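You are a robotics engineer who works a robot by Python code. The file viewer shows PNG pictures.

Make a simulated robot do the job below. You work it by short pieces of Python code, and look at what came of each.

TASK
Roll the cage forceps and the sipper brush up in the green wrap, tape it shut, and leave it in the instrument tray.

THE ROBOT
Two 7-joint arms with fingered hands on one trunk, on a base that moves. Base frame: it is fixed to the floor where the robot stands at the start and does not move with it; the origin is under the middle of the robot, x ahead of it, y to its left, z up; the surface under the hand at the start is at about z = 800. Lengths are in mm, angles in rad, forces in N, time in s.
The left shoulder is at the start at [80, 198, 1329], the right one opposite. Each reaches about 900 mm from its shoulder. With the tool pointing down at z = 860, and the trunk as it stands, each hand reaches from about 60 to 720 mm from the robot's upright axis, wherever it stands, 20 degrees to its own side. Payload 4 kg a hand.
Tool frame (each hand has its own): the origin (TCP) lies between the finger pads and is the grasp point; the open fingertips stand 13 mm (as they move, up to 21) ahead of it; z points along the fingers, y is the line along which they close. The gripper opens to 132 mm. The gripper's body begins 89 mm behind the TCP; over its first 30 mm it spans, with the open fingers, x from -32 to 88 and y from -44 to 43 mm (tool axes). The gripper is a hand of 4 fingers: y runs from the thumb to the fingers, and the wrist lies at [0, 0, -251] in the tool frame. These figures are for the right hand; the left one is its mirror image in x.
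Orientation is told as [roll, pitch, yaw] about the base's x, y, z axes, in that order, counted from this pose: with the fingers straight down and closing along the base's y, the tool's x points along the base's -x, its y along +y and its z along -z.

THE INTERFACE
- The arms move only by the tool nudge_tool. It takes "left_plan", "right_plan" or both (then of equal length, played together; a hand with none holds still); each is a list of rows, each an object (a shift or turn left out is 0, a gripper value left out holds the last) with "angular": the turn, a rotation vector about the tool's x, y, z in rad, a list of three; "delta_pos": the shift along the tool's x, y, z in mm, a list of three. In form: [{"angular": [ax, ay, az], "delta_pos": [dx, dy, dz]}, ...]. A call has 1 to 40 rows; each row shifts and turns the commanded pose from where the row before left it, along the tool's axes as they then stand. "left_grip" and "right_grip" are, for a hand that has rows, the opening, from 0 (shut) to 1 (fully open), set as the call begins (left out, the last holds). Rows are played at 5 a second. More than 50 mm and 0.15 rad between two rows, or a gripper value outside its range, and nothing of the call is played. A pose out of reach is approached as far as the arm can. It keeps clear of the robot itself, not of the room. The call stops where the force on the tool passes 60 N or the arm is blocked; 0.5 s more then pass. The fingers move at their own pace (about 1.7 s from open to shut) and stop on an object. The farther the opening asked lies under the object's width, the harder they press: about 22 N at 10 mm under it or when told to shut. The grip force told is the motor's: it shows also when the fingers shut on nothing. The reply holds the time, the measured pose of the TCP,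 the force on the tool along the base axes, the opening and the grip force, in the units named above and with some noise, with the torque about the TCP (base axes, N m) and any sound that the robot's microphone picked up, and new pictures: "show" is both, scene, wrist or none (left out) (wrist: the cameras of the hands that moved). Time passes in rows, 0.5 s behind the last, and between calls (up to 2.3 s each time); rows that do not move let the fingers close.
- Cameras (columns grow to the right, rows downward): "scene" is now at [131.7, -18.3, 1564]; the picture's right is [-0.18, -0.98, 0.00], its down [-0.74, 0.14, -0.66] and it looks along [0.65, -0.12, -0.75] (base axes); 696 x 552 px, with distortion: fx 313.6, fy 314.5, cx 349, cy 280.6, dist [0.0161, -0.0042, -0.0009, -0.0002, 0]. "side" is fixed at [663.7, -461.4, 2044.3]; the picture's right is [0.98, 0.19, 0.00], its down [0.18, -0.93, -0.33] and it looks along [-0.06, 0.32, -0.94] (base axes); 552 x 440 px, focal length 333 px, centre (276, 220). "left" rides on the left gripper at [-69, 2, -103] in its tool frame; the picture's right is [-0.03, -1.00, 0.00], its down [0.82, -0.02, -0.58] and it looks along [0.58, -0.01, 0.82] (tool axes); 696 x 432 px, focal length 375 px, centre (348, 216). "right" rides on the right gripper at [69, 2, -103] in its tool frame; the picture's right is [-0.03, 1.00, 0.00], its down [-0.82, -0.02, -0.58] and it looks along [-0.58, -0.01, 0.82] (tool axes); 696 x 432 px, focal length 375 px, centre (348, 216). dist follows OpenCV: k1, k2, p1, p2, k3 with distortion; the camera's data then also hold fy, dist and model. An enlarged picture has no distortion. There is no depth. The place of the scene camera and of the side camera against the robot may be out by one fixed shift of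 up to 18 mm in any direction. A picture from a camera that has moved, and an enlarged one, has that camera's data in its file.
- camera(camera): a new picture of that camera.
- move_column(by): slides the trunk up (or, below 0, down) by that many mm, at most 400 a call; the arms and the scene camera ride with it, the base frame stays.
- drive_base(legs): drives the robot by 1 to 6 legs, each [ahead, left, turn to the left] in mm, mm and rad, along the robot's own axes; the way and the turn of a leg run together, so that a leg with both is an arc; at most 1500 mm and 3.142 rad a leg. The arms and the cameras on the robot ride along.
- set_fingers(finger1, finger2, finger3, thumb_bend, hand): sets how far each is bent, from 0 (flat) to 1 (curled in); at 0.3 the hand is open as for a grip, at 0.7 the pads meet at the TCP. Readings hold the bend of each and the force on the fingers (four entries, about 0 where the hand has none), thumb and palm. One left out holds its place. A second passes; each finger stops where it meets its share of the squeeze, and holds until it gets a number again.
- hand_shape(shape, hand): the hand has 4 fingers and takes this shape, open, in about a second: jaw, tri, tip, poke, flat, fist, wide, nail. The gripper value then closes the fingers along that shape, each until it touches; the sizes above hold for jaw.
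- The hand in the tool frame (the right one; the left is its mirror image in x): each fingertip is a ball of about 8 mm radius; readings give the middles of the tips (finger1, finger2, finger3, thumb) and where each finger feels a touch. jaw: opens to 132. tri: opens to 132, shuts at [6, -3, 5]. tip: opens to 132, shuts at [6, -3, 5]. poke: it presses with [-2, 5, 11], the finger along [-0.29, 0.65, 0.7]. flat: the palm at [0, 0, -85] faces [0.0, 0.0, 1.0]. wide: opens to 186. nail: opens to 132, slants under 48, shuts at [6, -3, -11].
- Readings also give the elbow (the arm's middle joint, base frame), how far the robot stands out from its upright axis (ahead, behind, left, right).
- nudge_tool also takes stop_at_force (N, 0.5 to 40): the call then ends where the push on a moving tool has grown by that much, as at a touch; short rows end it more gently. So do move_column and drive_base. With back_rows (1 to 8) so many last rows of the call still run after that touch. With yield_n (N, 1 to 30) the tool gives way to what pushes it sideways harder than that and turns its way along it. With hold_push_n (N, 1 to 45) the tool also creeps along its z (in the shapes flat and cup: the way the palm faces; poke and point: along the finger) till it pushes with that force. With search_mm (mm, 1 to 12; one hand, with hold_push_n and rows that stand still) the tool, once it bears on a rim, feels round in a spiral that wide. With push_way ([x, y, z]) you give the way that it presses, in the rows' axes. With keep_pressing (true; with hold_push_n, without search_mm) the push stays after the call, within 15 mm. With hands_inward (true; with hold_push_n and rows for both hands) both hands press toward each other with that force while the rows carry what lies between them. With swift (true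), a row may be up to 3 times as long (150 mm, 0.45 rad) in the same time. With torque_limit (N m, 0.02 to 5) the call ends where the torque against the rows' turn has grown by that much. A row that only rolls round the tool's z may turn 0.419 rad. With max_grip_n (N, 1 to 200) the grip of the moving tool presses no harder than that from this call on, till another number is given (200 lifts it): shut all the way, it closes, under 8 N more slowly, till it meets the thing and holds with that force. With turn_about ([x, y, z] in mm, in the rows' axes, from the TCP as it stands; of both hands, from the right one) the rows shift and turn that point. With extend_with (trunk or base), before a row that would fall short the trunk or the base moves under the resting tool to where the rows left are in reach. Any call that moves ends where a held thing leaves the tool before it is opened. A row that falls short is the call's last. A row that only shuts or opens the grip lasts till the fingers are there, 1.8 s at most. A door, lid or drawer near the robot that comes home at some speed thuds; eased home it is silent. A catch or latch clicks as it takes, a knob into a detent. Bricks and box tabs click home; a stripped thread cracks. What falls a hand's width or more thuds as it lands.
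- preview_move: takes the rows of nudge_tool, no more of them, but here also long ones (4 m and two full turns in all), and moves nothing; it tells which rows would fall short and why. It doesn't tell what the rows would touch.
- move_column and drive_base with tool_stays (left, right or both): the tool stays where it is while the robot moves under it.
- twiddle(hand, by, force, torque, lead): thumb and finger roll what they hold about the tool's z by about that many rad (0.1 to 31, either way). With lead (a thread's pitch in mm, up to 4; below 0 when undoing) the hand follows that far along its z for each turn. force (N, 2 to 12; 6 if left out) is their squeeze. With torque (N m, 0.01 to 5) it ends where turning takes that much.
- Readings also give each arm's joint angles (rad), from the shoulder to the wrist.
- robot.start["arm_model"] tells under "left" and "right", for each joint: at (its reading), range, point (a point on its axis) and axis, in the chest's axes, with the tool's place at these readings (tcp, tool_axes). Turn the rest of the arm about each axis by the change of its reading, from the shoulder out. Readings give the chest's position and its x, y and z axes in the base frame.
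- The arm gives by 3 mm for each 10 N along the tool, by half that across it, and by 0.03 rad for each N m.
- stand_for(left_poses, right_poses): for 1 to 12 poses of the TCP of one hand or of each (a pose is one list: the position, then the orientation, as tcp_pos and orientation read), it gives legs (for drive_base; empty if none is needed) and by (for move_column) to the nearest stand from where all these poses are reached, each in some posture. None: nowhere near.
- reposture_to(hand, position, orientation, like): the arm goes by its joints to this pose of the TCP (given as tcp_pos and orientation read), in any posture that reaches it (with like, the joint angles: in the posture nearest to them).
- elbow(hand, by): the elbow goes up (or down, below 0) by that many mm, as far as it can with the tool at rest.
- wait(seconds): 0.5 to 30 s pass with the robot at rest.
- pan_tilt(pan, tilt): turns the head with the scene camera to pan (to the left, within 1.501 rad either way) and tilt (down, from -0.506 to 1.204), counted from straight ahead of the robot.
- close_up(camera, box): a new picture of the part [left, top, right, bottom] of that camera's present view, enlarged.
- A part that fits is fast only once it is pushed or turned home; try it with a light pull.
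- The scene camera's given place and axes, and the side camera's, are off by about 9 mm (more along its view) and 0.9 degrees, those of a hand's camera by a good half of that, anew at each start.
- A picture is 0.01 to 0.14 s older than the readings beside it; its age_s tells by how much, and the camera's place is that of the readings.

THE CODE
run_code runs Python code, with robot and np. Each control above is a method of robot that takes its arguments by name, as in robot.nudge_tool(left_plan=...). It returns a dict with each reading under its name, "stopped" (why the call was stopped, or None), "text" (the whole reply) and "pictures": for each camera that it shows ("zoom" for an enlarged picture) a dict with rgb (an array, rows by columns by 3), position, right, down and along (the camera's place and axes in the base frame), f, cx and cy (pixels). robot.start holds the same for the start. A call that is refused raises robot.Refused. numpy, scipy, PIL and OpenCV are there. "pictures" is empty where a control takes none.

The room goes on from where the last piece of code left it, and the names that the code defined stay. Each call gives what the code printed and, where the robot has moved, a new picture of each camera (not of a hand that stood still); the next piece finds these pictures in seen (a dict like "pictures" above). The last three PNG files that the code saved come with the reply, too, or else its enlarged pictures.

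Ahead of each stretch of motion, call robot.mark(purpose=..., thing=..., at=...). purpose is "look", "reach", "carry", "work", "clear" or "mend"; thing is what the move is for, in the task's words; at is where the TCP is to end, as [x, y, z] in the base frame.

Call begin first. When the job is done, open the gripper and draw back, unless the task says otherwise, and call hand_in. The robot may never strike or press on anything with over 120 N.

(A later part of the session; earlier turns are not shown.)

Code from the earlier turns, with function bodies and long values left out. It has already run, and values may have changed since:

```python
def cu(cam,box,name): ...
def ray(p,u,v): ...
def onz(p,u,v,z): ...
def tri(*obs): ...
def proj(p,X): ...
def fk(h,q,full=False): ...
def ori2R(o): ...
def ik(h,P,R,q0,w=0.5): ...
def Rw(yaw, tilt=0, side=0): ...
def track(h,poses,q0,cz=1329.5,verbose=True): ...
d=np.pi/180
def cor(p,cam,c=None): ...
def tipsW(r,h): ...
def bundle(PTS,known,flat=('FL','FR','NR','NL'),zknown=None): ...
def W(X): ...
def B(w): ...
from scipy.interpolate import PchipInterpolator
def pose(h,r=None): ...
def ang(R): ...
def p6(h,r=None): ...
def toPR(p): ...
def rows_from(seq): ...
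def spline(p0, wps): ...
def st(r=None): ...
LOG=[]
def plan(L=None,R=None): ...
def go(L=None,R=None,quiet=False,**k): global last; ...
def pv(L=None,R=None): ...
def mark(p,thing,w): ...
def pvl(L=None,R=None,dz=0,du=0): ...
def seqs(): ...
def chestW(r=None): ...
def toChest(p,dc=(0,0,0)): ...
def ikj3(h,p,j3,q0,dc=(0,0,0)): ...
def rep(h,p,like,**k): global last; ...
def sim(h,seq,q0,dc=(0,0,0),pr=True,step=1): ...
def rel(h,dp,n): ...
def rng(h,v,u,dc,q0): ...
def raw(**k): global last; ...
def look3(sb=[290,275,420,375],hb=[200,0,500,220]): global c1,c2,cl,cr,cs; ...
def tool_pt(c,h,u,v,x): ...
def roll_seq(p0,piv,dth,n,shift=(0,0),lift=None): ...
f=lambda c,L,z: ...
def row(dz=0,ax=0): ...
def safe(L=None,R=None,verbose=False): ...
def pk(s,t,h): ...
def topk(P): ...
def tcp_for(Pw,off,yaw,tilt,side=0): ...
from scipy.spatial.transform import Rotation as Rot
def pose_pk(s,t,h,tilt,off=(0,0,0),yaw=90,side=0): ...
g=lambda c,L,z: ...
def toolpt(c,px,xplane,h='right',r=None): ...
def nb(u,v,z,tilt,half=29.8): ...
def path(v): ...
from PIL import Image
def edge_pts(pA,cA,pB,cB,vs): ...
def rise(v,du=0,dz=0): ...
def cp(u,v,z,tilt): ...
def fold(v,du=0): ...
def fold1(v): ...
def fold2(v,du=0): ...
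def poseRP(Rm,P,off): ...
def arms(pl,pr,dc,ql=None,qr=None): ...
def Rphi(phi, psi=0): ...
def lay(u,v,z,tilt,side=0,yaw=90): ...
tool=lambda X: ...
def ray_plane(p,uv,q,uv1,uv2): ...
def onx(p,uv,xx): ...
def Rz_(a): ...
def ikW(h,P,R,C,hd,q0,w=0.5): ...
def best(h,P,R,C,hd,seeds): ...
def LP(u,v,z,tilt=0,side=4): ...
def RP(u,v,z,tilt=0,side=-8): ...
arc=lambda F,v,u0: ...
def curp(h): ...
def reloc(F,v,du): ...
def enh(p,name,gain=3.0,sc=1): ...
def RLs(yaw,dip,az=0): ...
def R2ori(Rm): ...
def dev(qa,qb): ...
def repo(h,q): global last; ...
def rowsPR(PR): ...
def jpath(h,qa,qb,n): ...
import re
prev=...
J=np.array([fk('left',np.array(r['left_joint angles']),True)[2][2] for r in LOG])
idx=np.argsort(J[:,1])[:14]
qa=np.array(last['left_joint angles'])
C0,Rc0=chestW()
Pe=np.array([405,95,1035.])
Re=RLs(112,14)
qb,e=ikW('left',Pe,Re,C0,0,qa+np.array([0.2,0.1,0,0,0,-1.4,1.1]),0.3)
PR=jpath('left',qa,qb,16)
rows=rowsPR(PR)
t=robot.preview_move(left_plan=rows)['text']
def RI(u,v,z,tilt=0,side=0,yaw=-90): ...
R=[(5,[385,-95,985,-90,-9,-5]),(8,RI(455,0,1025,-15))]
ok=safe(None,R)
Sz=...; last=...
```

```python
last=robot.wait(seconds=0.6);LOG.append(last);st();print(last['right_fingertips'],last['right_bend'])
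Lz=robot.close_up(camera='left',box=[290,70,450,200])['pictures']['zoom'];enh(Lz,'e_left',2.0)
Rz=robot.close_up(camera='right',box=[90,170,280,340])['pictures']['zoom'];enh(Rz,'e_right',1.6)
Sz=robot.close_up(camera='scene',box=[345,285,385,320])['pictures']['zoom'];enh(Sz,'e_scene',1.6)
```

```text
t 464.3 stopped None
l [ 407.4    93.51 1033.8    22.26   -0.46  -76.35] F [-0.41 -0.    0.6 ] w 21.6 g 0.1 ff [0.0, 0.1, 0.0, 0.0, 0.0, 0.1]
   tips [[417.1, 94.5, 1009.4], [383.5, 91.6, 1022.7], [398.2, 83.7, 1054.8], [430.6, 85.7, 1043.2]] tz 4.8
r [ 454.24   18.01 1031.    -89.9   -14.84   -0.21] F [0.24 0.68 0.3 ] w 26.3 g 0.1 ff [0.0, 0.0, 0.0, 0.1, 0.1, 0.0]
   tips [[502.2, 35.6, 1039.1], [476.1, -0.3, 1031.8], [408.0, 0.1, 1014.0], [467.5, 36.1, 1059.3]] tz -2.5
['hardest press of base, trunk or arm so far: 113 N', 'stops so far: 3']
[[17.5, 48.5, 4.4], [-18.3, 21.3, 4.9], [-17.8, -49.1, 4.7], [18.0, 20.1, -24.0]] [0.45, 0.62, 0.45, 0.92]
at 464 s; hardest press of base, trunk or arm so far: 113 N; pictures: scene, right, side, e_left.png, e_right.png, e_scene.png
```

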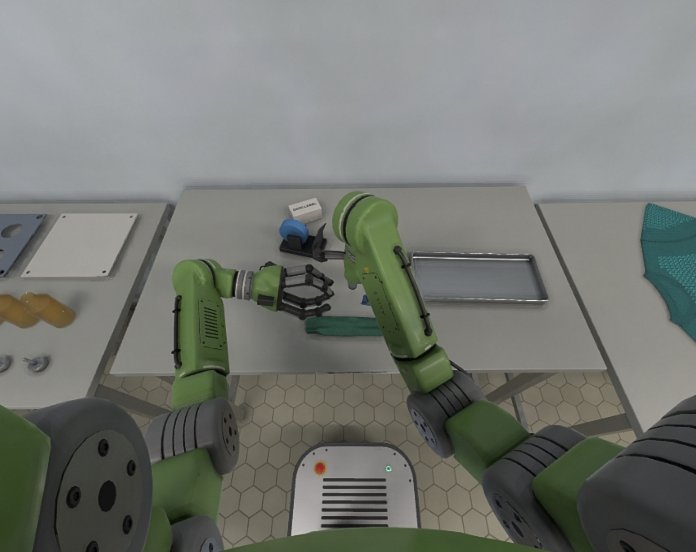

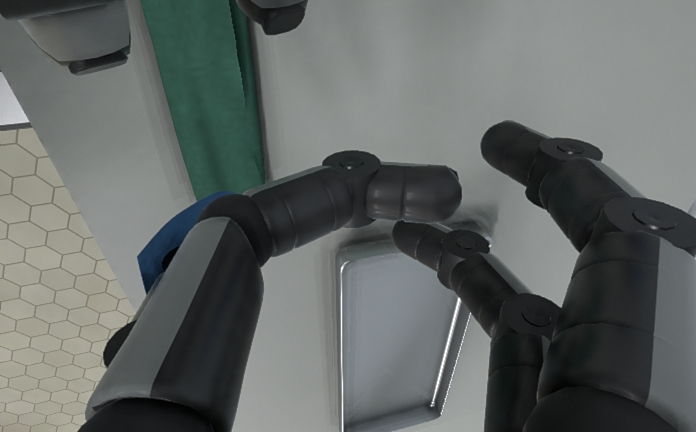

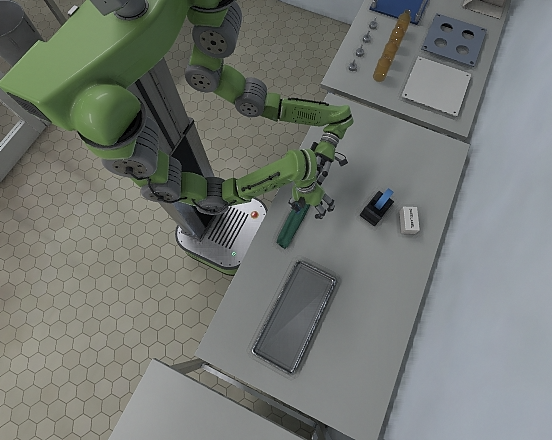

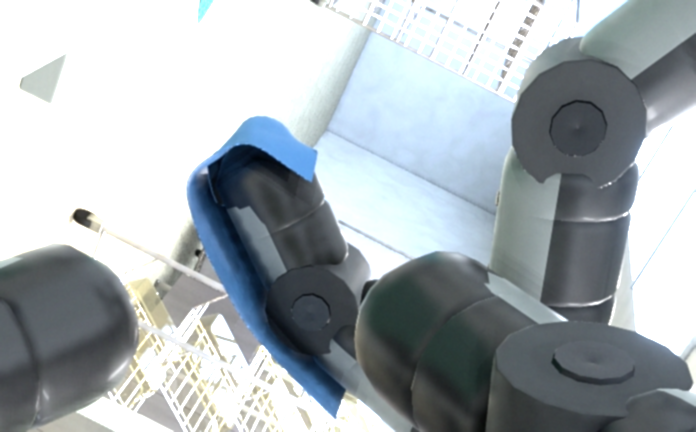

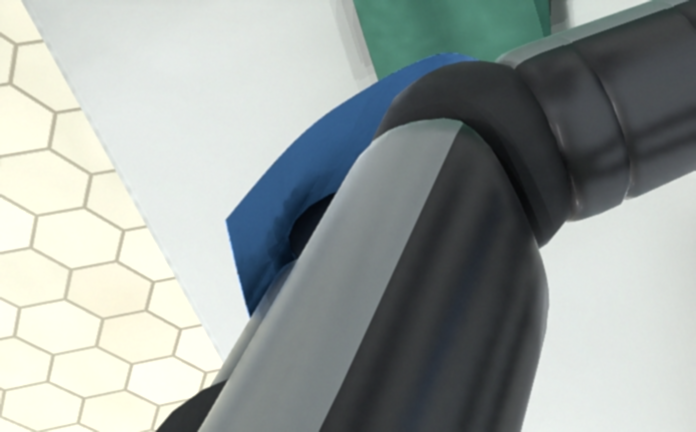

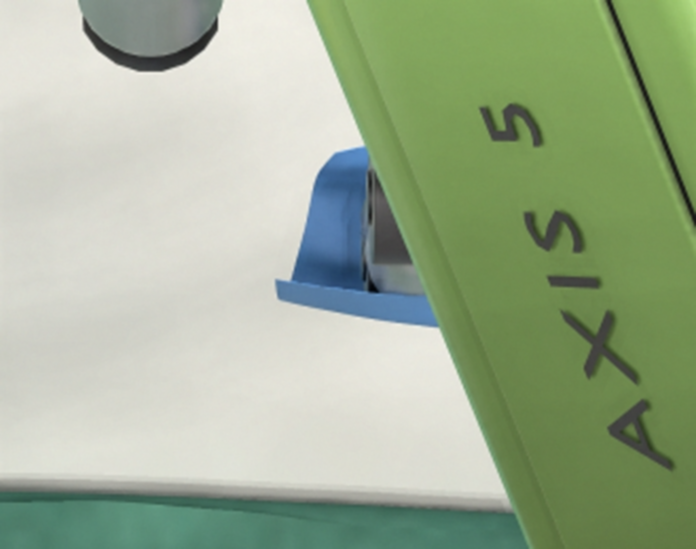

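```python
Lzk,Rzk,Szk=cor(Lz,'left'),cor(Rz,'right'),cor(Sz,'scene')
Pt,Rt_=pose('right');tool=lambda X:(Rt_.T@(W(X)-Pt)).round(1)
x,e=tri((Lzk,336,417),(Rzk,226,218));print('corner L+R',W(x).round(1),tool(x),e)
x2,e=tri((Lzk,336,417),(Rzk,226,218),(Szk,276,279));print('corner all',W(x2).round(1),tool(x2),e)
# edge points: intersect left rays with the surface of right-camera rays through the edge
edgeR=[(226,218),(262,172),(300,134),(340,104),(400,72),(440,55)]
edgeL=[(336,417),(290,380),(250,335),(215,275),(192,215),(190,180)]
A=np.vstack([np.linspace(edgeR[i],edgeR[i+1],30) for i in range(5)])
for uv in edgeL:
    b=min(((tri((Lzk,*uv),(Rzk,*a))) for a in A),key=lambda r:r[1][0]+r[1][1]);print(uv,W(b[0]).round(1),tool(b[0]),b[1])
# check calibration with known fingertip positions
for i,nm in ((2,'f3'),(3,'thumb')):
    print(nm,proj(Lzk,tipsW(last,'right')[i]).round(0))
print('knuckles: f3 small',[tool(tri((Lzk,310,312),(Rzk,*a))[0]) for a in ((330,232),)])
def onxR(p,uv,xx):
    o,dd=ray(p,*uv);a=Rt_.T@(W(o)-Pt);b=Rt_.T@(W(o+dd)-W(o));return (a+b*(xx-a[0])/b[0]).round(1)
print('f3 small knuckle',onxR(Lzk,(310,312),-7),'thumb small knuckle',onxR(Lzk,(578,128),29))
Rf=cor(robot.camera(camera='right')['pictures']['right'],'right');print('thumb small',onxR(Rf,(349,161),29),'thumb big',onxR(Rf,(232,225),20))
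```

```text
corner L+R [ 382.6   18.8 1040.5] [  0.8 -66.9 -27.5] [0.5, 0.5]
corner all [ 383.7   20.2 1041.4] [  2.2 -65.5 -28.1] [1.3, 0.8, 1.0]
(336, 417) [ 382.6   18.8 1040.5] [  0.8 -66.9 -27.5] [0.5, 0.5]
(290, 380) [ 382.    14.3 1031. ] [ -3.6 -69.9 -18.5] [0.0, 0.0]
(250, 335) [ 386.2   14.4 1021.7] [ -3.5 -68.2  -8.5] [0.0, 0.0]
(215, 275) [ 393.    14.3 1012.4] [ -3.6 -63.9   2.3] [0.0, 0.0]
(192, 215) [ 400.1   13.2 1005.1] [ -4.6 -59.   11.2] [0.0, 0.0]
(190, 180) [ 405.4   13.5 1002.7] [ -4.3 -54.5  14.8] [0.0, 0.0]
f3 [278. 174.]
thumb [759. -12.]
knuckles: f3 small [array([-13.9, -63. , -14.5])]
f3 small knuckle [ -7.  -59.5 -13.6] thumb small knuckle [ 29.   -3.1 -18.3]
thumb small [ 29.   -3.1 -25. ] thumb big [ 20.  -31.2 -38.9]
at 464 s; hardest press of base, trunk or arm so far: 113 N; pictures: none, as the robot has not moved
```

```python
def RLrel(Rr,phi,az,dip=0):
    # left orientation in the right tool frame: phi = direction in which the strip leaves the left pinch (0 = +z of right, 90 = +y), az = approach from the strip's outer side
    tdir=np.array([0,np.sin(phi*d),np.cos(phi*d)]);S=np.array([0,np.cos(phi*d),-np.sin(phi*d)])
    z=np.array([-1.,0,0])*np.cos(az*d)+S*np.sin(az*d);x=-tdir;y=np.cross(z,x)
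    M=np.c_[x,y,z];M=M@Rot.from_euler('y',dip*d).as_matrix()
    return Rr@M
for tl in (-15,-28,-38):
    pr=RI(465,0,1025,tl);Pr,Rr=toPR(pr)
    P,R=toChest(pr);qr_,er=ik('right',P,R,np.array(last['right_joint angles']),w=1)
    print(tl,'right',qr_,round(er,1),fk('right',qr_,True)[2][2].round(0),fk('right',qr_,True)[2][3].round(0))
    for phi in (0,15,30):
        for dip in (0,-15):
            Rl=RLrel(Rr,phi,25,dip);Pl=Pr+Rr@np.array([-4,-78,-22])-Rl@np.array([-18,0,7])
            q,e=ikW('left',Pl,Rl,C0,0,np.array(last['left_joint angles']),0.5)
            print('   ',phi,dip,ang(Rl).round(0),Rl[:,2].round(2),q,round(e,1),fk('left',q,True)[2][2].round(0))
```

```text
-15 right [-0.49  0.13  0.4   1.72  1.85  2.71  2.4 ] 0.0 [  95. -187. -166.] [ 198. -133. -293.]
    0 0 [-180. -105.  -65.] [ 0.41 -0.91  0.11] [ 0.09 -1.    1.35  0.86  2.25 -1.55  2.95] 0.0 [-64. 185. -91.]
    0 -15 [151. -73. -61.] [ 0.46 -0.88 -0.14] [ 0.01 -1.1   1.41  0.98  1.98 -1.28  2.95] 29.5 [-74. 196. -76.]
    15 0 [ 180. -120.  -65.] [ 0.37 -0.91  0.21] [ 0.09 -0.83  1.12  0.92  2.37 -1.65  2.73] 0.0 [ -48.  187. -113.]
    15 -15 [151. -88. -61.] [ 0.48 -0.88 -0.02] [ 0.04 -1.06  1.2   1.21  2.03 -1.31  2.8 ] 0.0 [-71. 192. -82.]
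    30 0 [ 180. -135.  -65.] [ 0.3  -0.91  0.3 ] [ 0.08 -0.71  1.03  0.84  2.5  -1.79  2.5 ] 0.0 [ -32.  189. -128.]
    30 -15 [ 151. -103.  -61.] [ 0.47 -0.88  0.11] [ 0.04 -0.98  1.12  1.13  2.22 -1.39  2.46] 0.0 [-63. 192. -94.]
-28 right [-0.56  0.02  0.3   1.93  2.04  2.31  2.74] 0.0 [  80. -195. -167.] [ 154. -149. -315.]
    0 0 [-180. -118.  -65.] [ 0.37 -0.91  0.2 ] [ 0.09 -0.8   1.09  0.87  2.37 -1.65  2.73] 0.0 [ -44.  187. -117.]
    0 -15 [151. -86. -61.] [ 0.48 -0.88 -0.04] [ 0.04 -1.04  1.19  1.16  2.03 -1.31  2.8 ] 0.0 [-68. 192. -86.]
    15 0 [-180. -133.  -65.] [ 0.31 -0.91  0.29] [ 0.08 -0.67  0.99  0.79  2.5  -1.8   2.49] 0.0 [ -27.  189. -132.]
    15 -15 [ 151. -101.  -61.] [ 0.48 -0.88  0.09] [ 0.04 -0.95  1.1   1.07  2.22 -1.39  2.46] 0.0 [-60. 192. -98.]
    30 0 [-180. -148.  -65.] [ 0.22 -0.91  0.36] [ 0.08 -0.52  0.88  0.7   2.61 -1.97  2.29] 0.0 [  -7.  191. -146.]
    30 -15 [ 151. -116.  -61.] [ 0.44 -0.88  0.21] [ 0.04 -0.83  1.02  0.96  2.4  -1.53  2.17] 0.0 [ -48.  193. -113.]
-38 right [-0.63  0.01  0.1   2.12  2.09  2.03  2.95] 0.0 [  77. -196. -167.] [ 121. -165. -331.]
    0 0 [ 180. -128.  -65.] [ 0.33 -0.91  0.26] [ 0.09 -0.66  0.99  0.76  2.47 -1.76  2.54] 0.0 [ -26.  189. -133.]
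    0 -15 [151. -96. -61.] [ 0.48 -0.88  0.05] [ 0.04 -0.94  1.11  1.05  2.17 -1.37  2.53] 0.0 [-59. 192. -99.]
    15 0 [ 180. -143.  -65.] [ 0.25 -0.91  0.34] [ 0.08 -0.51  0.87  0.68  2.59 -1.93  2.33] 0.0 [  -5.  191. -147.]
    15 -15 [ 151. -111.  -61.] [ 0.45 -0.88  0.17] [ 0.04 -0.83  1.02  0.94  2.36 -1.49  2.23] 0.0 [ -47.  193. -114.]
    30 0 [ 180. -158.  -65.] [ 0.16 -0.91  0.39] [ 0.07 -0.34  0.74  0.6   2.69 -2.11  2.15] 0.0 [  20.  194. -158.]
    30 -15 [ 151. -126.  -61.] [ 0.39 -0.88  0.28] [ 0.04 -0.68  0.92  0.82  2.51 -1.67  1.98] 0.0 [ -30.  194. -130.]
at 464 s; hardest press of base, trunk or arm so far: 113 N; pictures: none, as the robot has not moved
```

```python
from scipy.spatial.transform import Slerp
def seqPR(h,w):
    P0,Rr0=pose(h);t=np.cumsum([0]+[x[0] for x in w]);Ps=np.array([P0]+[x[1] for x in w]);Rs=Rot.from_matrix([Rr0]+[x[2] for x in w])
    n=np.arange(t[-1]+1).astype(float)
    if len(w)==1:
        s=n/t[-1]
        if t[-1]>=5: s=0.5*s+0.25*(1-np.cos(np.pi*s))
        n=np.clip(s*t[-1],0,t[-1]);PP=Ps[0]+s[:,None]*(Ps[1]-Ps[0])
    else: PP=PchipInterpolator(t,Ps)(n)
    return list(zip(PP,Slerp(t,Rs)(n).as_matrix()))
def plan2(L=None,R=None):
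    return {h+'_plan':rowsPR(seqPR(h,w)) for h,w in (('left',L),('right',R)) if w is not None}
def safe2(L=None,R=None):
    ok=True;C,Rc=chestW()
    for h,w,sg in (('left',L,1),('right',R,-1)):
        if w is None: continue
        q=np.array(last[h+'_joint angles']);em=0;jm=999
        for P,Rr in seqPR(h,w):
            q,e=ik(h,Rc.T@(P-C),Rc.T@Rr,q,w=2);em=max(em,e);j=fk(h,q,True)[2][2]
            if j[0]<150: jm=min(jm,j[1]*sg)
        print(h,'err %.1f J3y %.0f'%(em,jm),q);ok&=(em<1.5 and jm>160)
    pl=plan2(L,R);ma=max(np.linalg.norm(r['angular']) for v in pl.values() for r in v)
    t=robot.preview_move(**pl)['text']
    if 'fall short' in t or ma>0.149: print(t,ma);ok=False
    return ok
def go2(L=None,R=None,quiet=False,**k):
    global last
    last=robot.nudge_tool(**plan2(L,R),**k);LOG.append(last)
    if not quiet: st()
OFFL=np.array([-18,0,7.])
def Lrel(Pr,Rr,xyz,phi,az,dip=0,back=0):
    Rl=RLrel(Rr,phi,az,dip);return Pr+Rr@np.array(xyz,float)-Rl@(OFFL+[0,0,back]),Rl
Pr,Rr=toPR(RI(465,0,1025,-28))
L=[(8,*Lrel(Pr,Rr,(-4,-78,-22),3,25,back=38))];R=[(8,Pr,Rr)]
print(L[0][1],pose('left')[0])
ok=safe2(L,R);print(ok)
if ok:
    mark('mend','tape',L[-1][1])
    go2(L,R,left_grip=0.12,quiet=True)
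    last=robot.set_fingers(finger3=0.38,hand='right');LOG.append(last)
    last=robot.wait(seconds=0.5);LOG.append(last);st();print(last['right_fingertips'],last['right_bend'])
    Lz=robot.close_up(camera='left',box=[250,60,470,260])['pictures']['zoom'];enh(Lz,'e_left',1.8)
    Rz=robot.close_up(camera='right',box=[20,130,260,340])['pictures']['zoom'];enh(Rz,'e_right',1.6)
    Sz=robot.close_up(camera='scene',box=[325,280,385,330])['pictures']['zoom'];enh(Sz,'e_scene',1.6)
```

```text
[ 356.94   54.78 1019.62] [ 407.4    93.51 1033.8 ]
left err 0.0 J3y 168 [ 0.25 -0.76  1.04  0.83  2.43 -1.89  2.78]
right err 0.0 J3y 189 [-0.56  0.05  0.25  1.96  2.03  2.32  2.73]
True
t 468.7 stopped None
l [ 356.55   54.77 1020.5   179.23 -120.    -65.21] F [-0.5  -0.44  0.  ] w 16.0 g 0.1 ff [0.0, 0.1, 0.0, 0.1, 0.1, 0.1]
   tips [[354.6, 43.9, 998.5], [337.0, 43.3, 1030.1], [361.7, 57.4, 1044.1], [380.4, 56.8, 1014.0]] tz 4.9
r [ 460.67   16.38 1031.7   -89.96  -27.79    0.15] F [-0.07 -0.53 -0.5 ] w 30.2 g 0.0 ff [0.0, 0.0, 0.0, 0.0, 0.0, 0.1]
   tips [[505.6, 33.9, 1050.5], [481.8, -1.9, 1037.3], [408.7, -1.2, 997.9], [465.0, 35.2, 1068.1]] tz -3.8
['hardest press of base, trunk or arm so far: 113 N', 'stops so far: 3']
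[[17.5, 48.5, 4.4], [-18.3, 21.3, 4.9], [-17.6, -61.7, 5.6], [18.9, 20.8, -30.1]] [0.45, 0.62, 0.38, 0.93]
at 469 s; hardest press of base, trunk or arm so far: 113 N; pictures: scene, right, left, side, e_left.png, e_right.png, e_scene.png
```

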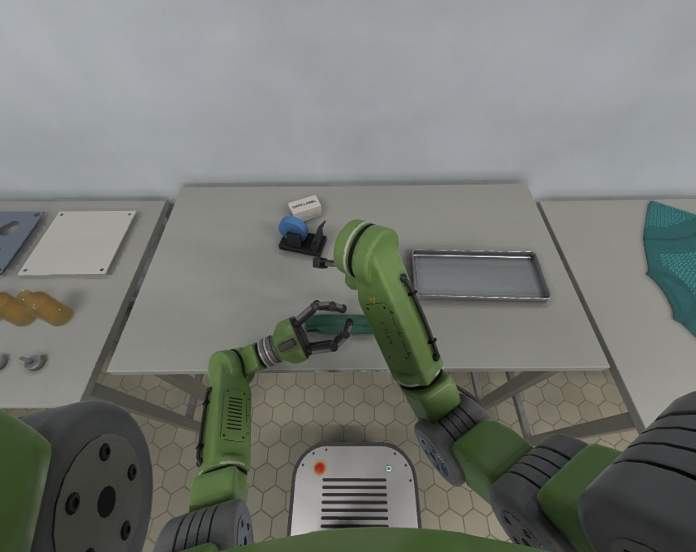

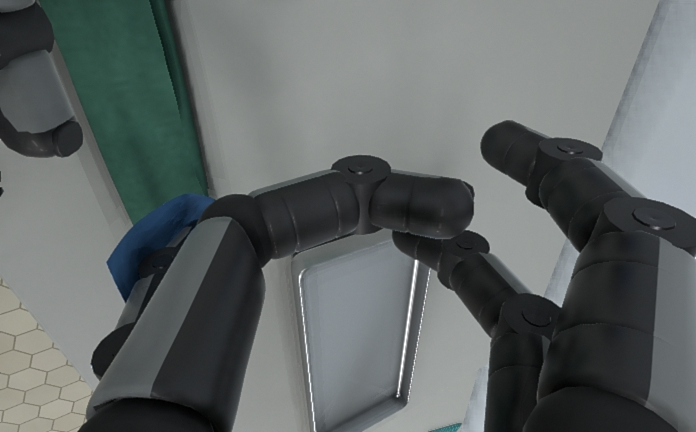

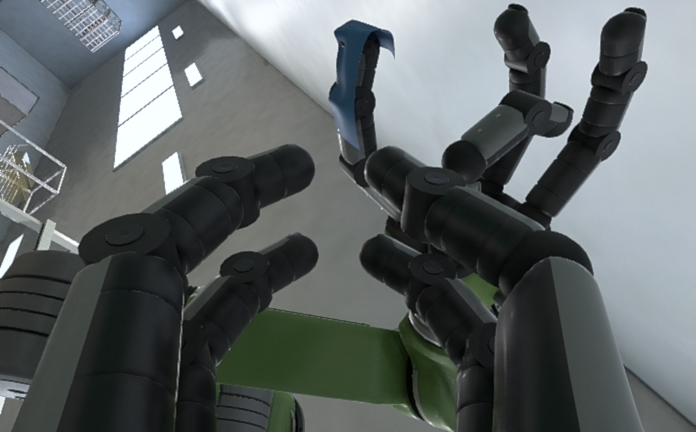

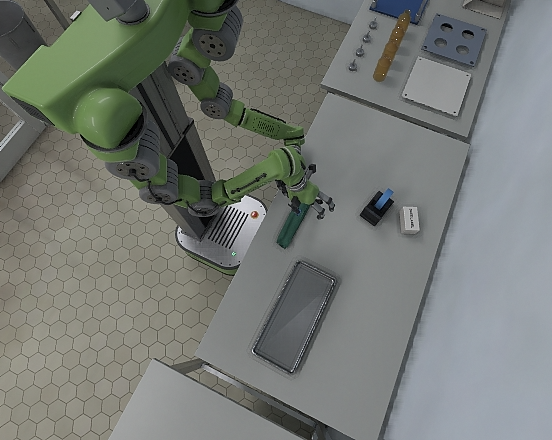

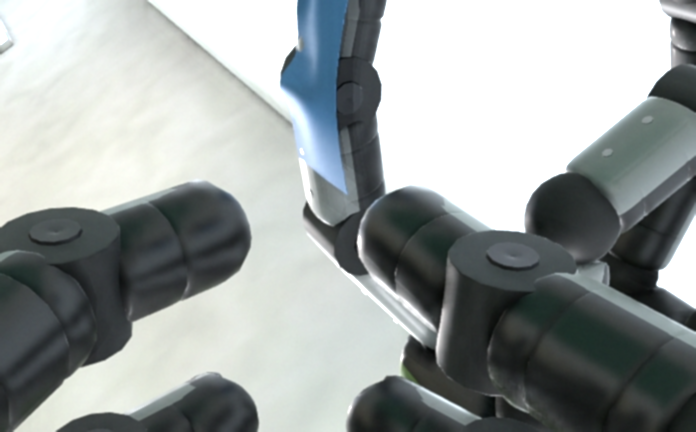

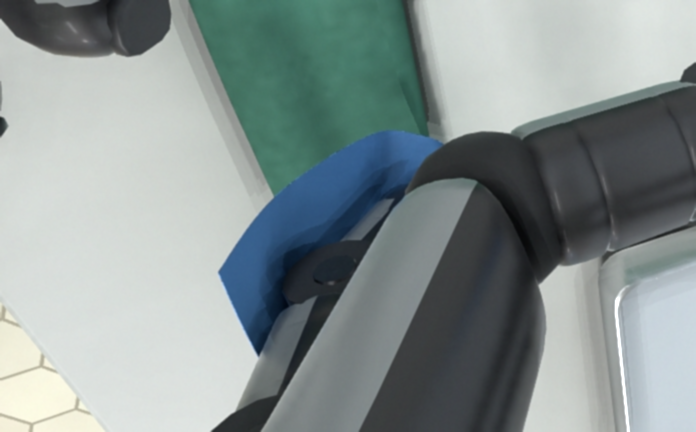

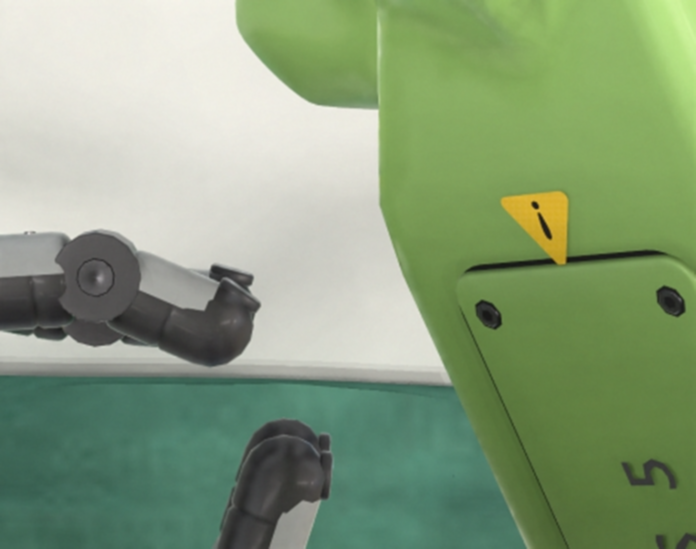

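```python
Lzk,Rzk=cor(Lz,'left'),cor(Rz,'right')
Pt,Rt_=pose('right');Pl_,Rl_=pose('left')
tool=lambda X:(Rt_.T@(W(X)-Pt)).round(1);toolL=lambda X:(Rl_.T@(W(X)-Pl_)).round(1)
for nm,a,b in (('corner',(347,194),(219,271)),('f3 knuckle cap',(350,98),(335,268))):
    x,e=tri((Lzk,*a),(Rzk,*b));print(nm,'R',tool(x),'L',toolL(x),e)
edgeR=[(219,271),(250,222),(290,184),(340,152),(385,131)]
A=np.vstack([np.linspace(edgeR[i],edgeR[i+1],30) for i in range(4)])
for uv in [(341,160),(336,110),(339,60),(348,5)]:
    b=min(((tri((Lzk,*uv),(Rzk,*a))) for a in A),key=lambda r:r[1][0]+r[1][1]);print(uv,'R',tool(b[0]),'L',toolL(b[0]),b[1])
# end edge
A=np.linspace((219,271),(259,355),40)
for uv in [(325,176),(305,157)]:
    b=min(((tri((Lzk,*uv),(Rzk,*a))) for a in A),key=lambda r:r[1][0]+r[1][1]);print('end',uv,'R',tool(b[0]),'L',toolL(b[0]),b[1])
print('f3 knuckle by right cam at x=-7',onxR(Rzk,(335,268),-7))
Lf=cor(seen['left'],'left');Rf=cor(seen['right'],'right')
for i in range(4):
    print('right tip',i,proj(Lf,tipsW(last,'right')[i]).round(0),'left tip in right cam',proj(Rf,tipsW(last,'left')[i]).round(0),'own',proj(Lf,tipsW(last,'left')[i]).round(0),proj(Rf,tipsW(last,'right')[i]).round(0))
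```

```text
corner R [  2.  -71.3 -30.3] L [-9.4 -7.9 44. ] [0.5, 0.5]
f3 knuckle cap R [-10.6 -64.4 -16.4] L [-23.6  -8.2  58. ] [0.3, 0.3]
(341, 160) R [  0.9 -72.4 -23.8] L [-15.9  -6.1  44.4] [0.0, 0.0]
(336, 110) R [  0.2 -72.9 -13.9] L [-25.7  -4.9  44.6] [0.1, 0.1]
(339, 60) R [ -0.6 -71.7  -4.9] L [-34.7  -5.2  45.7] [0.0, 0.0]
(348, 5) R [ -1.9 -69.2   4. ] L [-43.7  -6.5  47.7] [0.0, 0.0]
end (325, 176) R [-10.8 -70.2 -32.3] L [-7.5 -3.6 56.1] [0.3, 0.3]
end (305, 157) R [-13.6 -73.5 -28.4] L [-11.2   0.8  57.1] [0.2, 0.2]
f3 knuckle by right cam at x=-7 [ -7.  -61.5 -20.1]
right tip 0 [616.  34.] left tip in right cam [-55. 169.] own [292. 177.] [499. 148.]
right tip 1 [510.  26.] left tip in right cam [-220.  264.] own [300. 258.] [409. 233.]
right tip 2 [359.  47.] left tip in right cam [-139.  203.] own [382. 259.] [197. 235.]
right tip 3 [550. 121.] left tip in right cam [ 26. 123.] own [391. 177.] [435. 206.]
at 469 s; hardest press of base, trunk or arm so far: 113 N; pictures: none, as the robot has not moved
```

```python
dl=np.array([2,-3,43.])
Pn=Pl_+Rl_@dl
def chain(pts,n=8): return np.vstack([np.linspace(a,b,n) for a,b in zip(pts[:-1],pts[1:])])
Lch={nm:chain([Pn+Rl_@np.array(p,float) for p in [(x,s*16,5),(x,s*32,-15),(x,s*42,-47),(x,s*33,-100)]]) for nm,x,s in (('Sout',-18,-1),('Sin',18,-1),('Mout',-18,1),('Min',18,1))}
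Rch={'thumb':chain([Pt+Rt_@np.array(p,float) for p in [(18,21,-30),(18,0,-26),(18,-31,-39),(18,-33,-100)]]),'f3':chain([Pt+Rt_@np.array(p,float) for p in [(-18,-62,5),(-18,-63,-19),(-18,-56,-52),(-18,-33,-100)]])}
for a in Lch:
    print(a,{b:round(float(np.linalg.norm(Lch[a][:,None]-Rch[b][None],axis=2).min()),1) for b in Rch})
L=[(8,Pn,Rl_)]
ok=safe2(L,None);print(ok)
if ok:
    go2(L,None,stop_at_force=4)
    print(last.get('left_touch'),last.get('right_touch'))
    Lz=robot.close_up(camera='left',box=[250,60,470,260])['pictures']['zoom'];enh(Lz,'e_left',1.8)
    Rz=robot.close_up(camera='right',box=[20,130,260,340])['pictures']['zoom'];enh(Rz,'e_right',1.6)
```

```text
Sout {'thumb': 27.7, 'f3': 21.2}
Sin {'thumb': 25.1, 'f3': 22.5}
Mout {'thumb': 65.9, 'f3': 26.6}
Min {'thumb': 65.1, 'f3': 35.5}
left err 0.0 J3y 170 [ 0.08 -0.71  0.88  1.1   2.35 -1.61  2.76]
True
t 469.9 stopped stopped in row 4 (left hand): the arm was blocked (arm near the robot's body); the commanded pose is now the measured one
l [ 359.6    46.68 1020.6   179.23 -120.    -65.21] F [-0.35 -1.02 -0.3 ] w 16.0 g 0.0 ff [0.0, 0.0, 0.0, 0.0, 0.1, 0.0]
   tips [[357.7, 35.9, 998.6], [340.0, 35.2, 1030.2], [364.7, 49.3, 1044.2], [383.5, 48.7, 1014.1]] tz 4.9
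r [ 460.67   16.38 1031.7   -89.96  -27.9     0.15] F [ 0.71 -0.33  0.3 ] w 29.4 g 0.0 ff [0.0, 0.0, 0.0, 0.1, 0.0, 0.1]
   tips [[505.6, 33.9, 1050.5], [481.8, -1.9, 1037.3], [408.8, -1.2, 997.8], [466.1, 34.2, 1067.4]] tz -3.5
["left joints allow a turn about the tool's z of: [5.934, 0.0]", 'hardest press of base, trunk or arm so far: 113 N', 'stops so far: 4', "stopped in row 4 (left hand): the arm was blocked (arm near the robot's body); the commanded pose is now the measured one"]
None None
at 470 s; hardest press of base, trunk or arm so far: 113 N; pictures: scene, left, side, e_left.png, e_right.png
```

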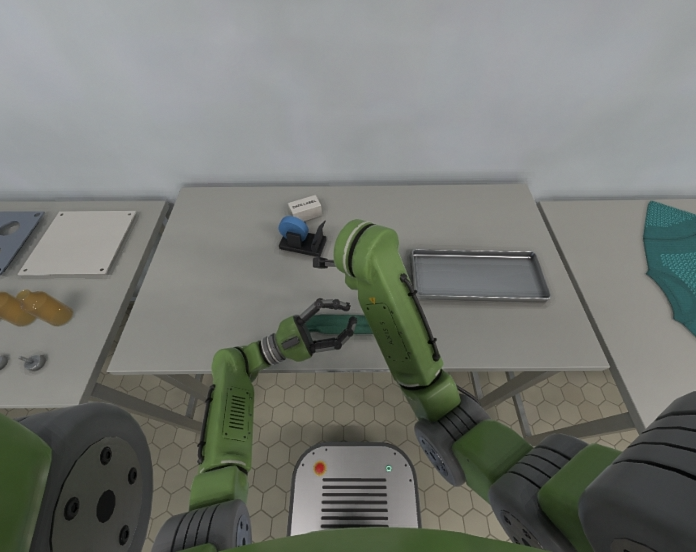

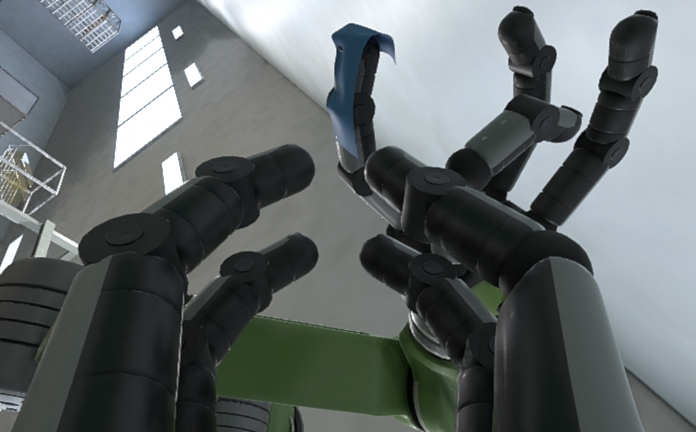

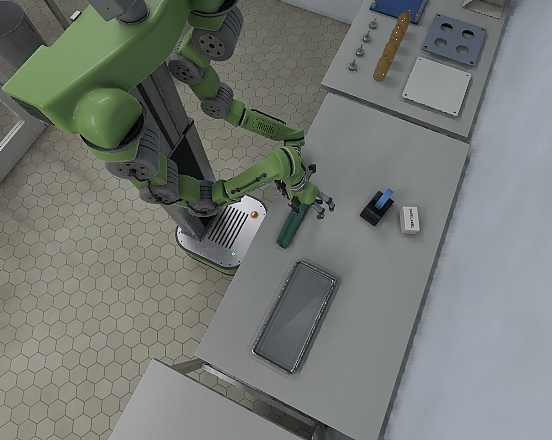

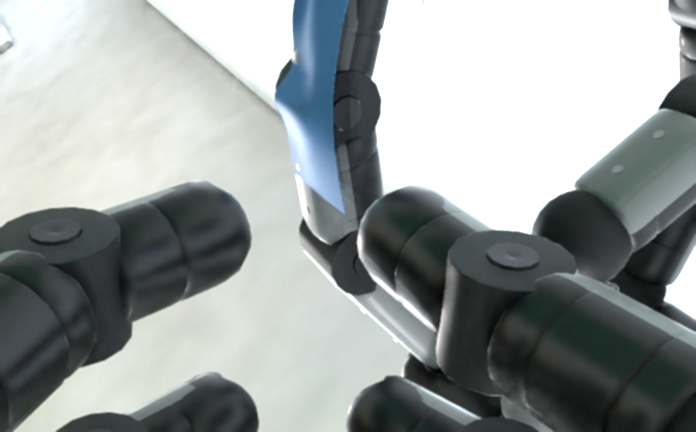

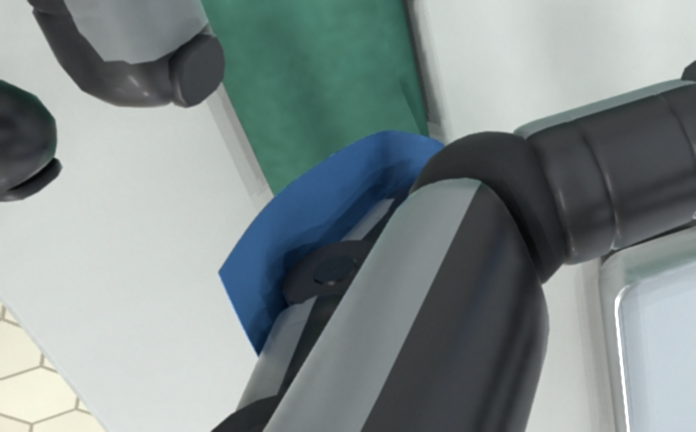

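```python
print(last['text'])
C0,Rc0=chestW()
for h in ('left','right'):
    q=np.array(last[h+'_joint angles']);pts=fk(h,q,True)[2];print(h,[p.round(0).tolist() for p in pts[1:]])
print(LOG[-2]['left_joint angles'])
for dz in (5,15,34,60):
    print(dz,robot.preview_move(left_plan=[row(dz/4)]*4)['text'].split('\n')[0])
```

```text
t: 469.9
left_tcp_pos: [609.7, 8.1, 1020.6]
left_orientation: [-1.994, 1.035, -0.245]
left_ft_force: [-0.6, -0.9, -0.3]
left_moment: [0.0, 0.01, 0.0]
left_gripper_width: 16.0
left_grip_force: 0.0
left_shape: jaw
left_bend: [0.65, 0.65, 0.65, 0.65]
left_finger forces: [0.0, 0.0, 0.0, 0.0, 0.1, 0.0]
left_fingertips: [[-17.9, 16.3, 4.5], [18.3, 15.6, 5.3], [17.7, -16.1, 4.4], [-17.8, -16.4, 5.5]]
left_joint angles: [0.22, -0.721, 0.857, 1.094, 2.388, -1.803, 2.841]
left_elbow: [301.8, 264.2, 1105.5]
right_tcp_pos: [699.8, -46.8, 1031.7]
right_orientation: [0.487, 0.002, -1.825]
right_ft_force: [0.6, -0.5, 0.3]
right_moment: [-0.02, 0.01, 0.03]
right_gripper_width: 29.4
right_grip_force: 0.0
right_shape: fingers
right_bend: [0.45, 0.62, 0.38, 0.94]
right_finger forces: [0.0, 0.0, 0.0, 0.1, 0.0, 0.1]
right_fingertips: [[17.5, 48.5, 4.4], [-18.3, 21.3, 4.9], [-17.6, -61.7, 5.6], [17.9, 21.5, -29.0]]
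right_joint angles: [-0.565, 0.012, 0.337, 1.946, 1.986, 2.374, 2.683]
right_elbow: [344.8, -93.0, 1080.8]
left joints allow a turn about the tool's z of: [5.934, 0.0]
trunk travel left (down, up): [-802.0, 38.0]
robot x, y, heading: [228.5, 90.1, -0.253]
stands out: [548.0, 275.0, 309.0, 291.0]
chest position: [230.6, 89.4, 1392.2]
chest axes: [[0.9677, -0.252, -0.0011], [0.252, 0.9677, -0.0004], [0.0012, 0.0001, 1.0]]
head pan, tilt: [0.0, 0.998]
hardest press of base, trunk or arm so far: 113 N
stops so far: 4
stopped in row 4 (left hand): the arm was blocked (arm near the robot's body); the commanded pose is now the measured one
left [[76.0, 198.0, 0.0], [-32.0, 174.0, -126.0], [26.0, 186.0, -288.0], [104.0, 204.0, -354.0], [295.0, 247.0, -423.0], [320.0, 183.0, -408.0]]
right [[76.0, -197.0, 1.0], [78.0, -196.0, -167.0], [156.0, -147.0, -313.0], [237.0, -95.0, -275.0], [368.0, -12.0, -137.0], [401.0, -12.0, -199.0]]
[0.255, -0.723, 0.857, 1.091, 2.398, -1.852, 2.866]
5 every row is in reach
15 every row is in reach
34 every row is in reach
60 every row is in reach
at 470 s; hardest press of base, trunk or arm so far: 113 N; pictures: scene, side
```

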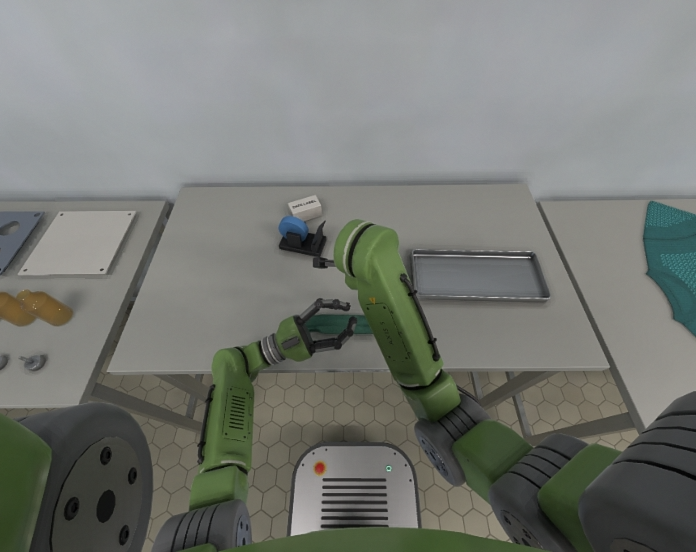

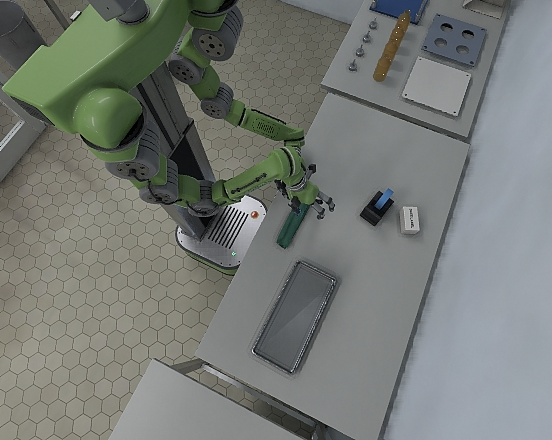

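```python
Pt,Rt_=pose('right');Pl_,Rl_=pose('left')
def parts(P,Rm,hand,fing):
    out={}
    for nm,pts in fing.items(): out[nm]=(chain([P+Rm@np.array(p,float) for p in pts]),9.5)
    sx=1 if hand=='right' else -1
    out['cam']=(chain([P+Rm@np.array(p,float) for p in [(sx*30,0,-118),(sx*72,2,-103)]]),17)
    out['body']=(np.array([P+Rm@np.array((x,y,z),float) for x in (-17,17) for y in (-28,0,28) for z in (-104,-130,-160)]),16)
    return out
LF={nm:[(x,s*16,5),(x,s*32,-15),(x,s*42,-47),(x,s*33,-100)] for nm,x,s in (('Sout',-18,-1),('Sin',18,-1),('Mout',-18,1),('Min',18,1))}
RF={'thumb':[(18,21,-30),(18,0,-26),(18,-31,-39),(18,-33,-100)],'f3':[(-18,-62,5),(-18,-63,-19),(-18,-56,-52),(-18,-33,-100)],'f1':[(18,48,5),(18,58,-18),(18,52,-52),(18,33,-100)]}
def gaps(Pl,Rl,Pr,Rr,LF=LF,RF=RF):
    A=parts(Pl,Rl,'left',LF);Bq=parts(Pr,Rr,'right',RF)
    g=sorted((round(float(np.linalg.norm(A[a][0][:,None]-Bq[b][0][None],axis=2).min()-A[a][1]-Bq[b][1]),1),a,b) for a in A for b in Bq)
    return g[:7]
for dz in (-9,0,10,20,34): print(dz,gaps(Pl_+Rl_@[0,0,dz],Rl_,Pt,Rt_))
```

```text
-9 [(36.8, 'Sin', 'thumb'), (38.9, 'Sout', 'thumb'), (42.5, 'Sout', 'f3'), (45.6, 'Sin', 'f3'), (46.2, 'Mout', 'f3'), (50.9, 'Sin', 'body'), (52.2, 'Min', 'f3')]
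0 [(30.4, 'Sin', 'thumb'), (32.8, 'Sout', 'thumb'), (33.6, 'Sout', 'f3'), (36.6, 'Sin', 'f3'), (37.9, 'Mout', 'f3'), (44.3, 'Min', 'f3'), (45.9, 'Sin', 'body')]
10 [(23.8, 'Sout', 'f3'), (24.1, 'Sin', 'thumb'), (26.7, 'Sin', 'f3'), (26.9, 'Sout', 'thumb'), (29.0, 'Mout', 'f3'), (35.9, 'Min', 'f3'), (41.2, 'Sin', 'body')]
20 [(14.0, 'Sout', 'f3'), (16.7, 'Sin', 'f3'), (17.9, 'Sin', 'thumb'), (20.6, 'Mout', 'f3'), (21.1, 'Sout', 'thumb'), (28.1, 'Min', 'f3'), (36.8, 'Sin', 'body')]
34 [(0.9, 'Sout', 'f3'), (3.0, 'Sin', 'f3'), (9.2, 'Sin', 'thumb'), (10.5, 'Mout', 'f3'), (13.4, 'Sout', 'thumb'), (19.0, 'Min', 'f3'), (31.1, 'Sin', 'body')]
at 470 s; hardest press of base, trunk or arm so far: 113 N; pictures: none, as the robot has not moved
```

```python
dn=Rl_.T@(Pn-Pl_);print(dn)
go2([(4,Pl_+Rl_@(dn*0.42),Rl_)],None)
print(last['left_joint angles'],last.get('left_touch'),last.get('right_touch'),chestW()[0])
Lz=robot.close_up(camera='left',box=[250,60,470,260])['pictures']['zoom'];enh(Lz,'e_left',1.8)
Rz=robot.close_up(camera='right',box=[20,130,260,340])['pictures']['zoom'];enh(Rz,'e_right',1.6)
```

```text
[ 3.42 -3.97 34.53]
t 470.7 stopped stopped in row 2 (left hand): the arm was blocked (arm near the robot's body); the commanded pose is now the measured one
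l [ 359.93   47.38 1021.4   179.1  -119.88  -65.11] F [ 0.   0.  -0.4] w 16.0 g 0.0 ff [0.1, 0.0, 0.1, 0.0, 0.0, 0.1]
   tips [[358.0, 36.6, 999.4], [340.4, 35.9, 1031.0], [365.0, 50.1, 1045.0], [383.8, 49.4, 1014.9]] tz 4.9
r [ 460.67   16.38 1031.7   -89.96  -27.79    0.15] F [0.36 0.61 0.  ] w 31.9 g 0.2 ff [0.1, 0.0, 0.1, 0.1, 0.0, 0.1]
   tips [[505.6, 33.9, 1050.5], [481.8, -1.9, 1037.3], [408.7, -1.2, 997.9], [465.0, 34.2, 1069.5]] tz -4.1
["left joints allow a turn about the tool's z of: [5.934, 0.0]", 'hardest press of base, trunk or arm so far: 113 N', 'stops so far: 5', "stopped in row 2 (left hand): the arm was blocked (arm near the robot's body); the commanded pose is now the measured one"]
[0.22, -0.721, 0.859, 1.096, 2.388, -1.803, 2.843] None None [ -27.73   29.33 1392.2 ]
at 471 s; hardest press of base, trunk or arm so far: 113 N; pictures: scene, side, e_left.png, e_right.png
```

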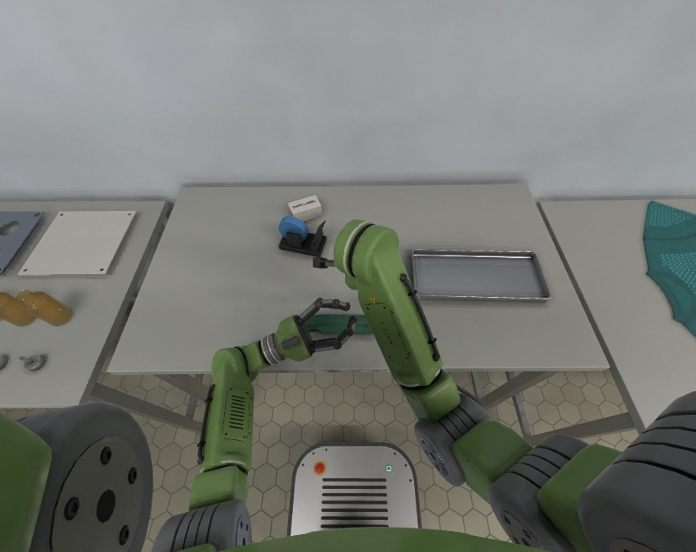

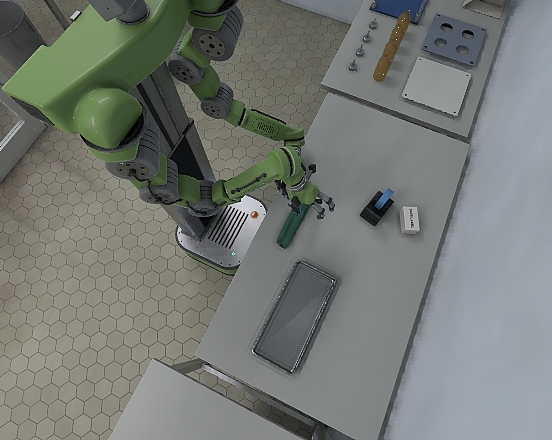

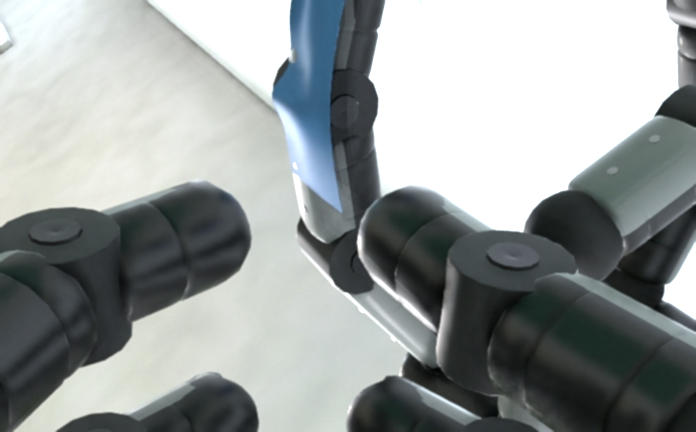

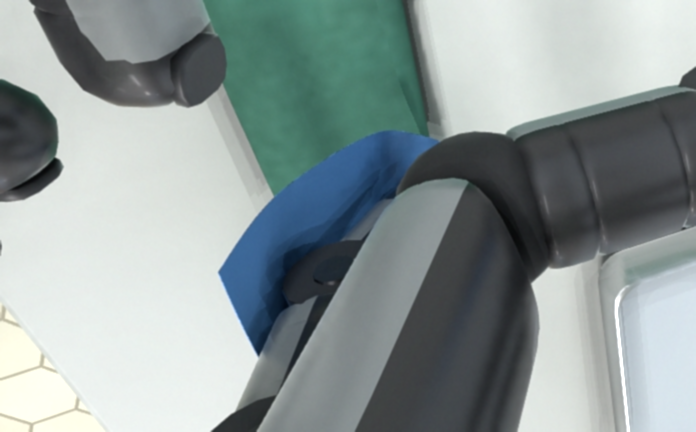

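```python
Pt,Rt_=pose('right');Pl_,Rl_=pose('left');dw=Pn-Pl_;print(dw)
R=[(4,Pt-dw*0.42,Rt_)]
if safe2(None,R):
    go2(None,R)
print(last['right_joint angles'],last.get('left_touch'),last.get('right_touch'),chestW()[0])
Lz=robot.close_up(camera='left',box=[250,60,470,260])['pictures']['zoom'];enh(Lz,'e_left',1.8)
Rz=robot.close_up(camera='right',box=[20,130,260,340])['pictures']['zoom'];enh(Rz,'e_right',1.6)
```

```text
[ 13.55 -30.41  11.23]
right err 0.0 J3y 195 [-0.59  0.02  0.32  1.93  1.99  2.36  2.72]
t 471.9 stopped None
l [ 361.2    46.48 1022.8   179.23 -120.    -65.21] F [ 0.89  0.96 -0.5 ] w 16.0 g 0.2 ff [0.0, 0.0, 0.0, 0.0, 0.0, 0.0]
   tips [[359.3, 35.7, 1000.8], [341.6, 35.0, 1032.4], [366.3, 49.1, 1046.4], [385.1, 48.5, 1016.3]] tz 4.9
r [ 457.12   29.92 1027.4   -89.91  -27.9     0.05] F [ 0.32 -0.43 -0.2 ] w 31.6 g 0.0 ff [0.1, 0.0, 0.0, 0.0, 0.0, 0.0]
   tips [[502.0, 47.5, 1046.2], [478.3, 11.7, 1033.0], [405.2, 12.2, 993.6], [461.4, 47.8, 1065.2]] tz -4.1
["right joints allow a turn about the tool's z of: [0.175, -6.109]", 'hardest press of base, trunk or arm so far: 113 N', 'stops so far: 5']
[-0.604, 0.019, 0.323, 1.937, 1.979, 2.36, 2.724] None None [ -27.66   29.46 1392.2 ]
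at 472 s; hardest press of base, trunk or arm so far: 113 N; pictures: scene, right, side, e_left.png, e_right.png
```

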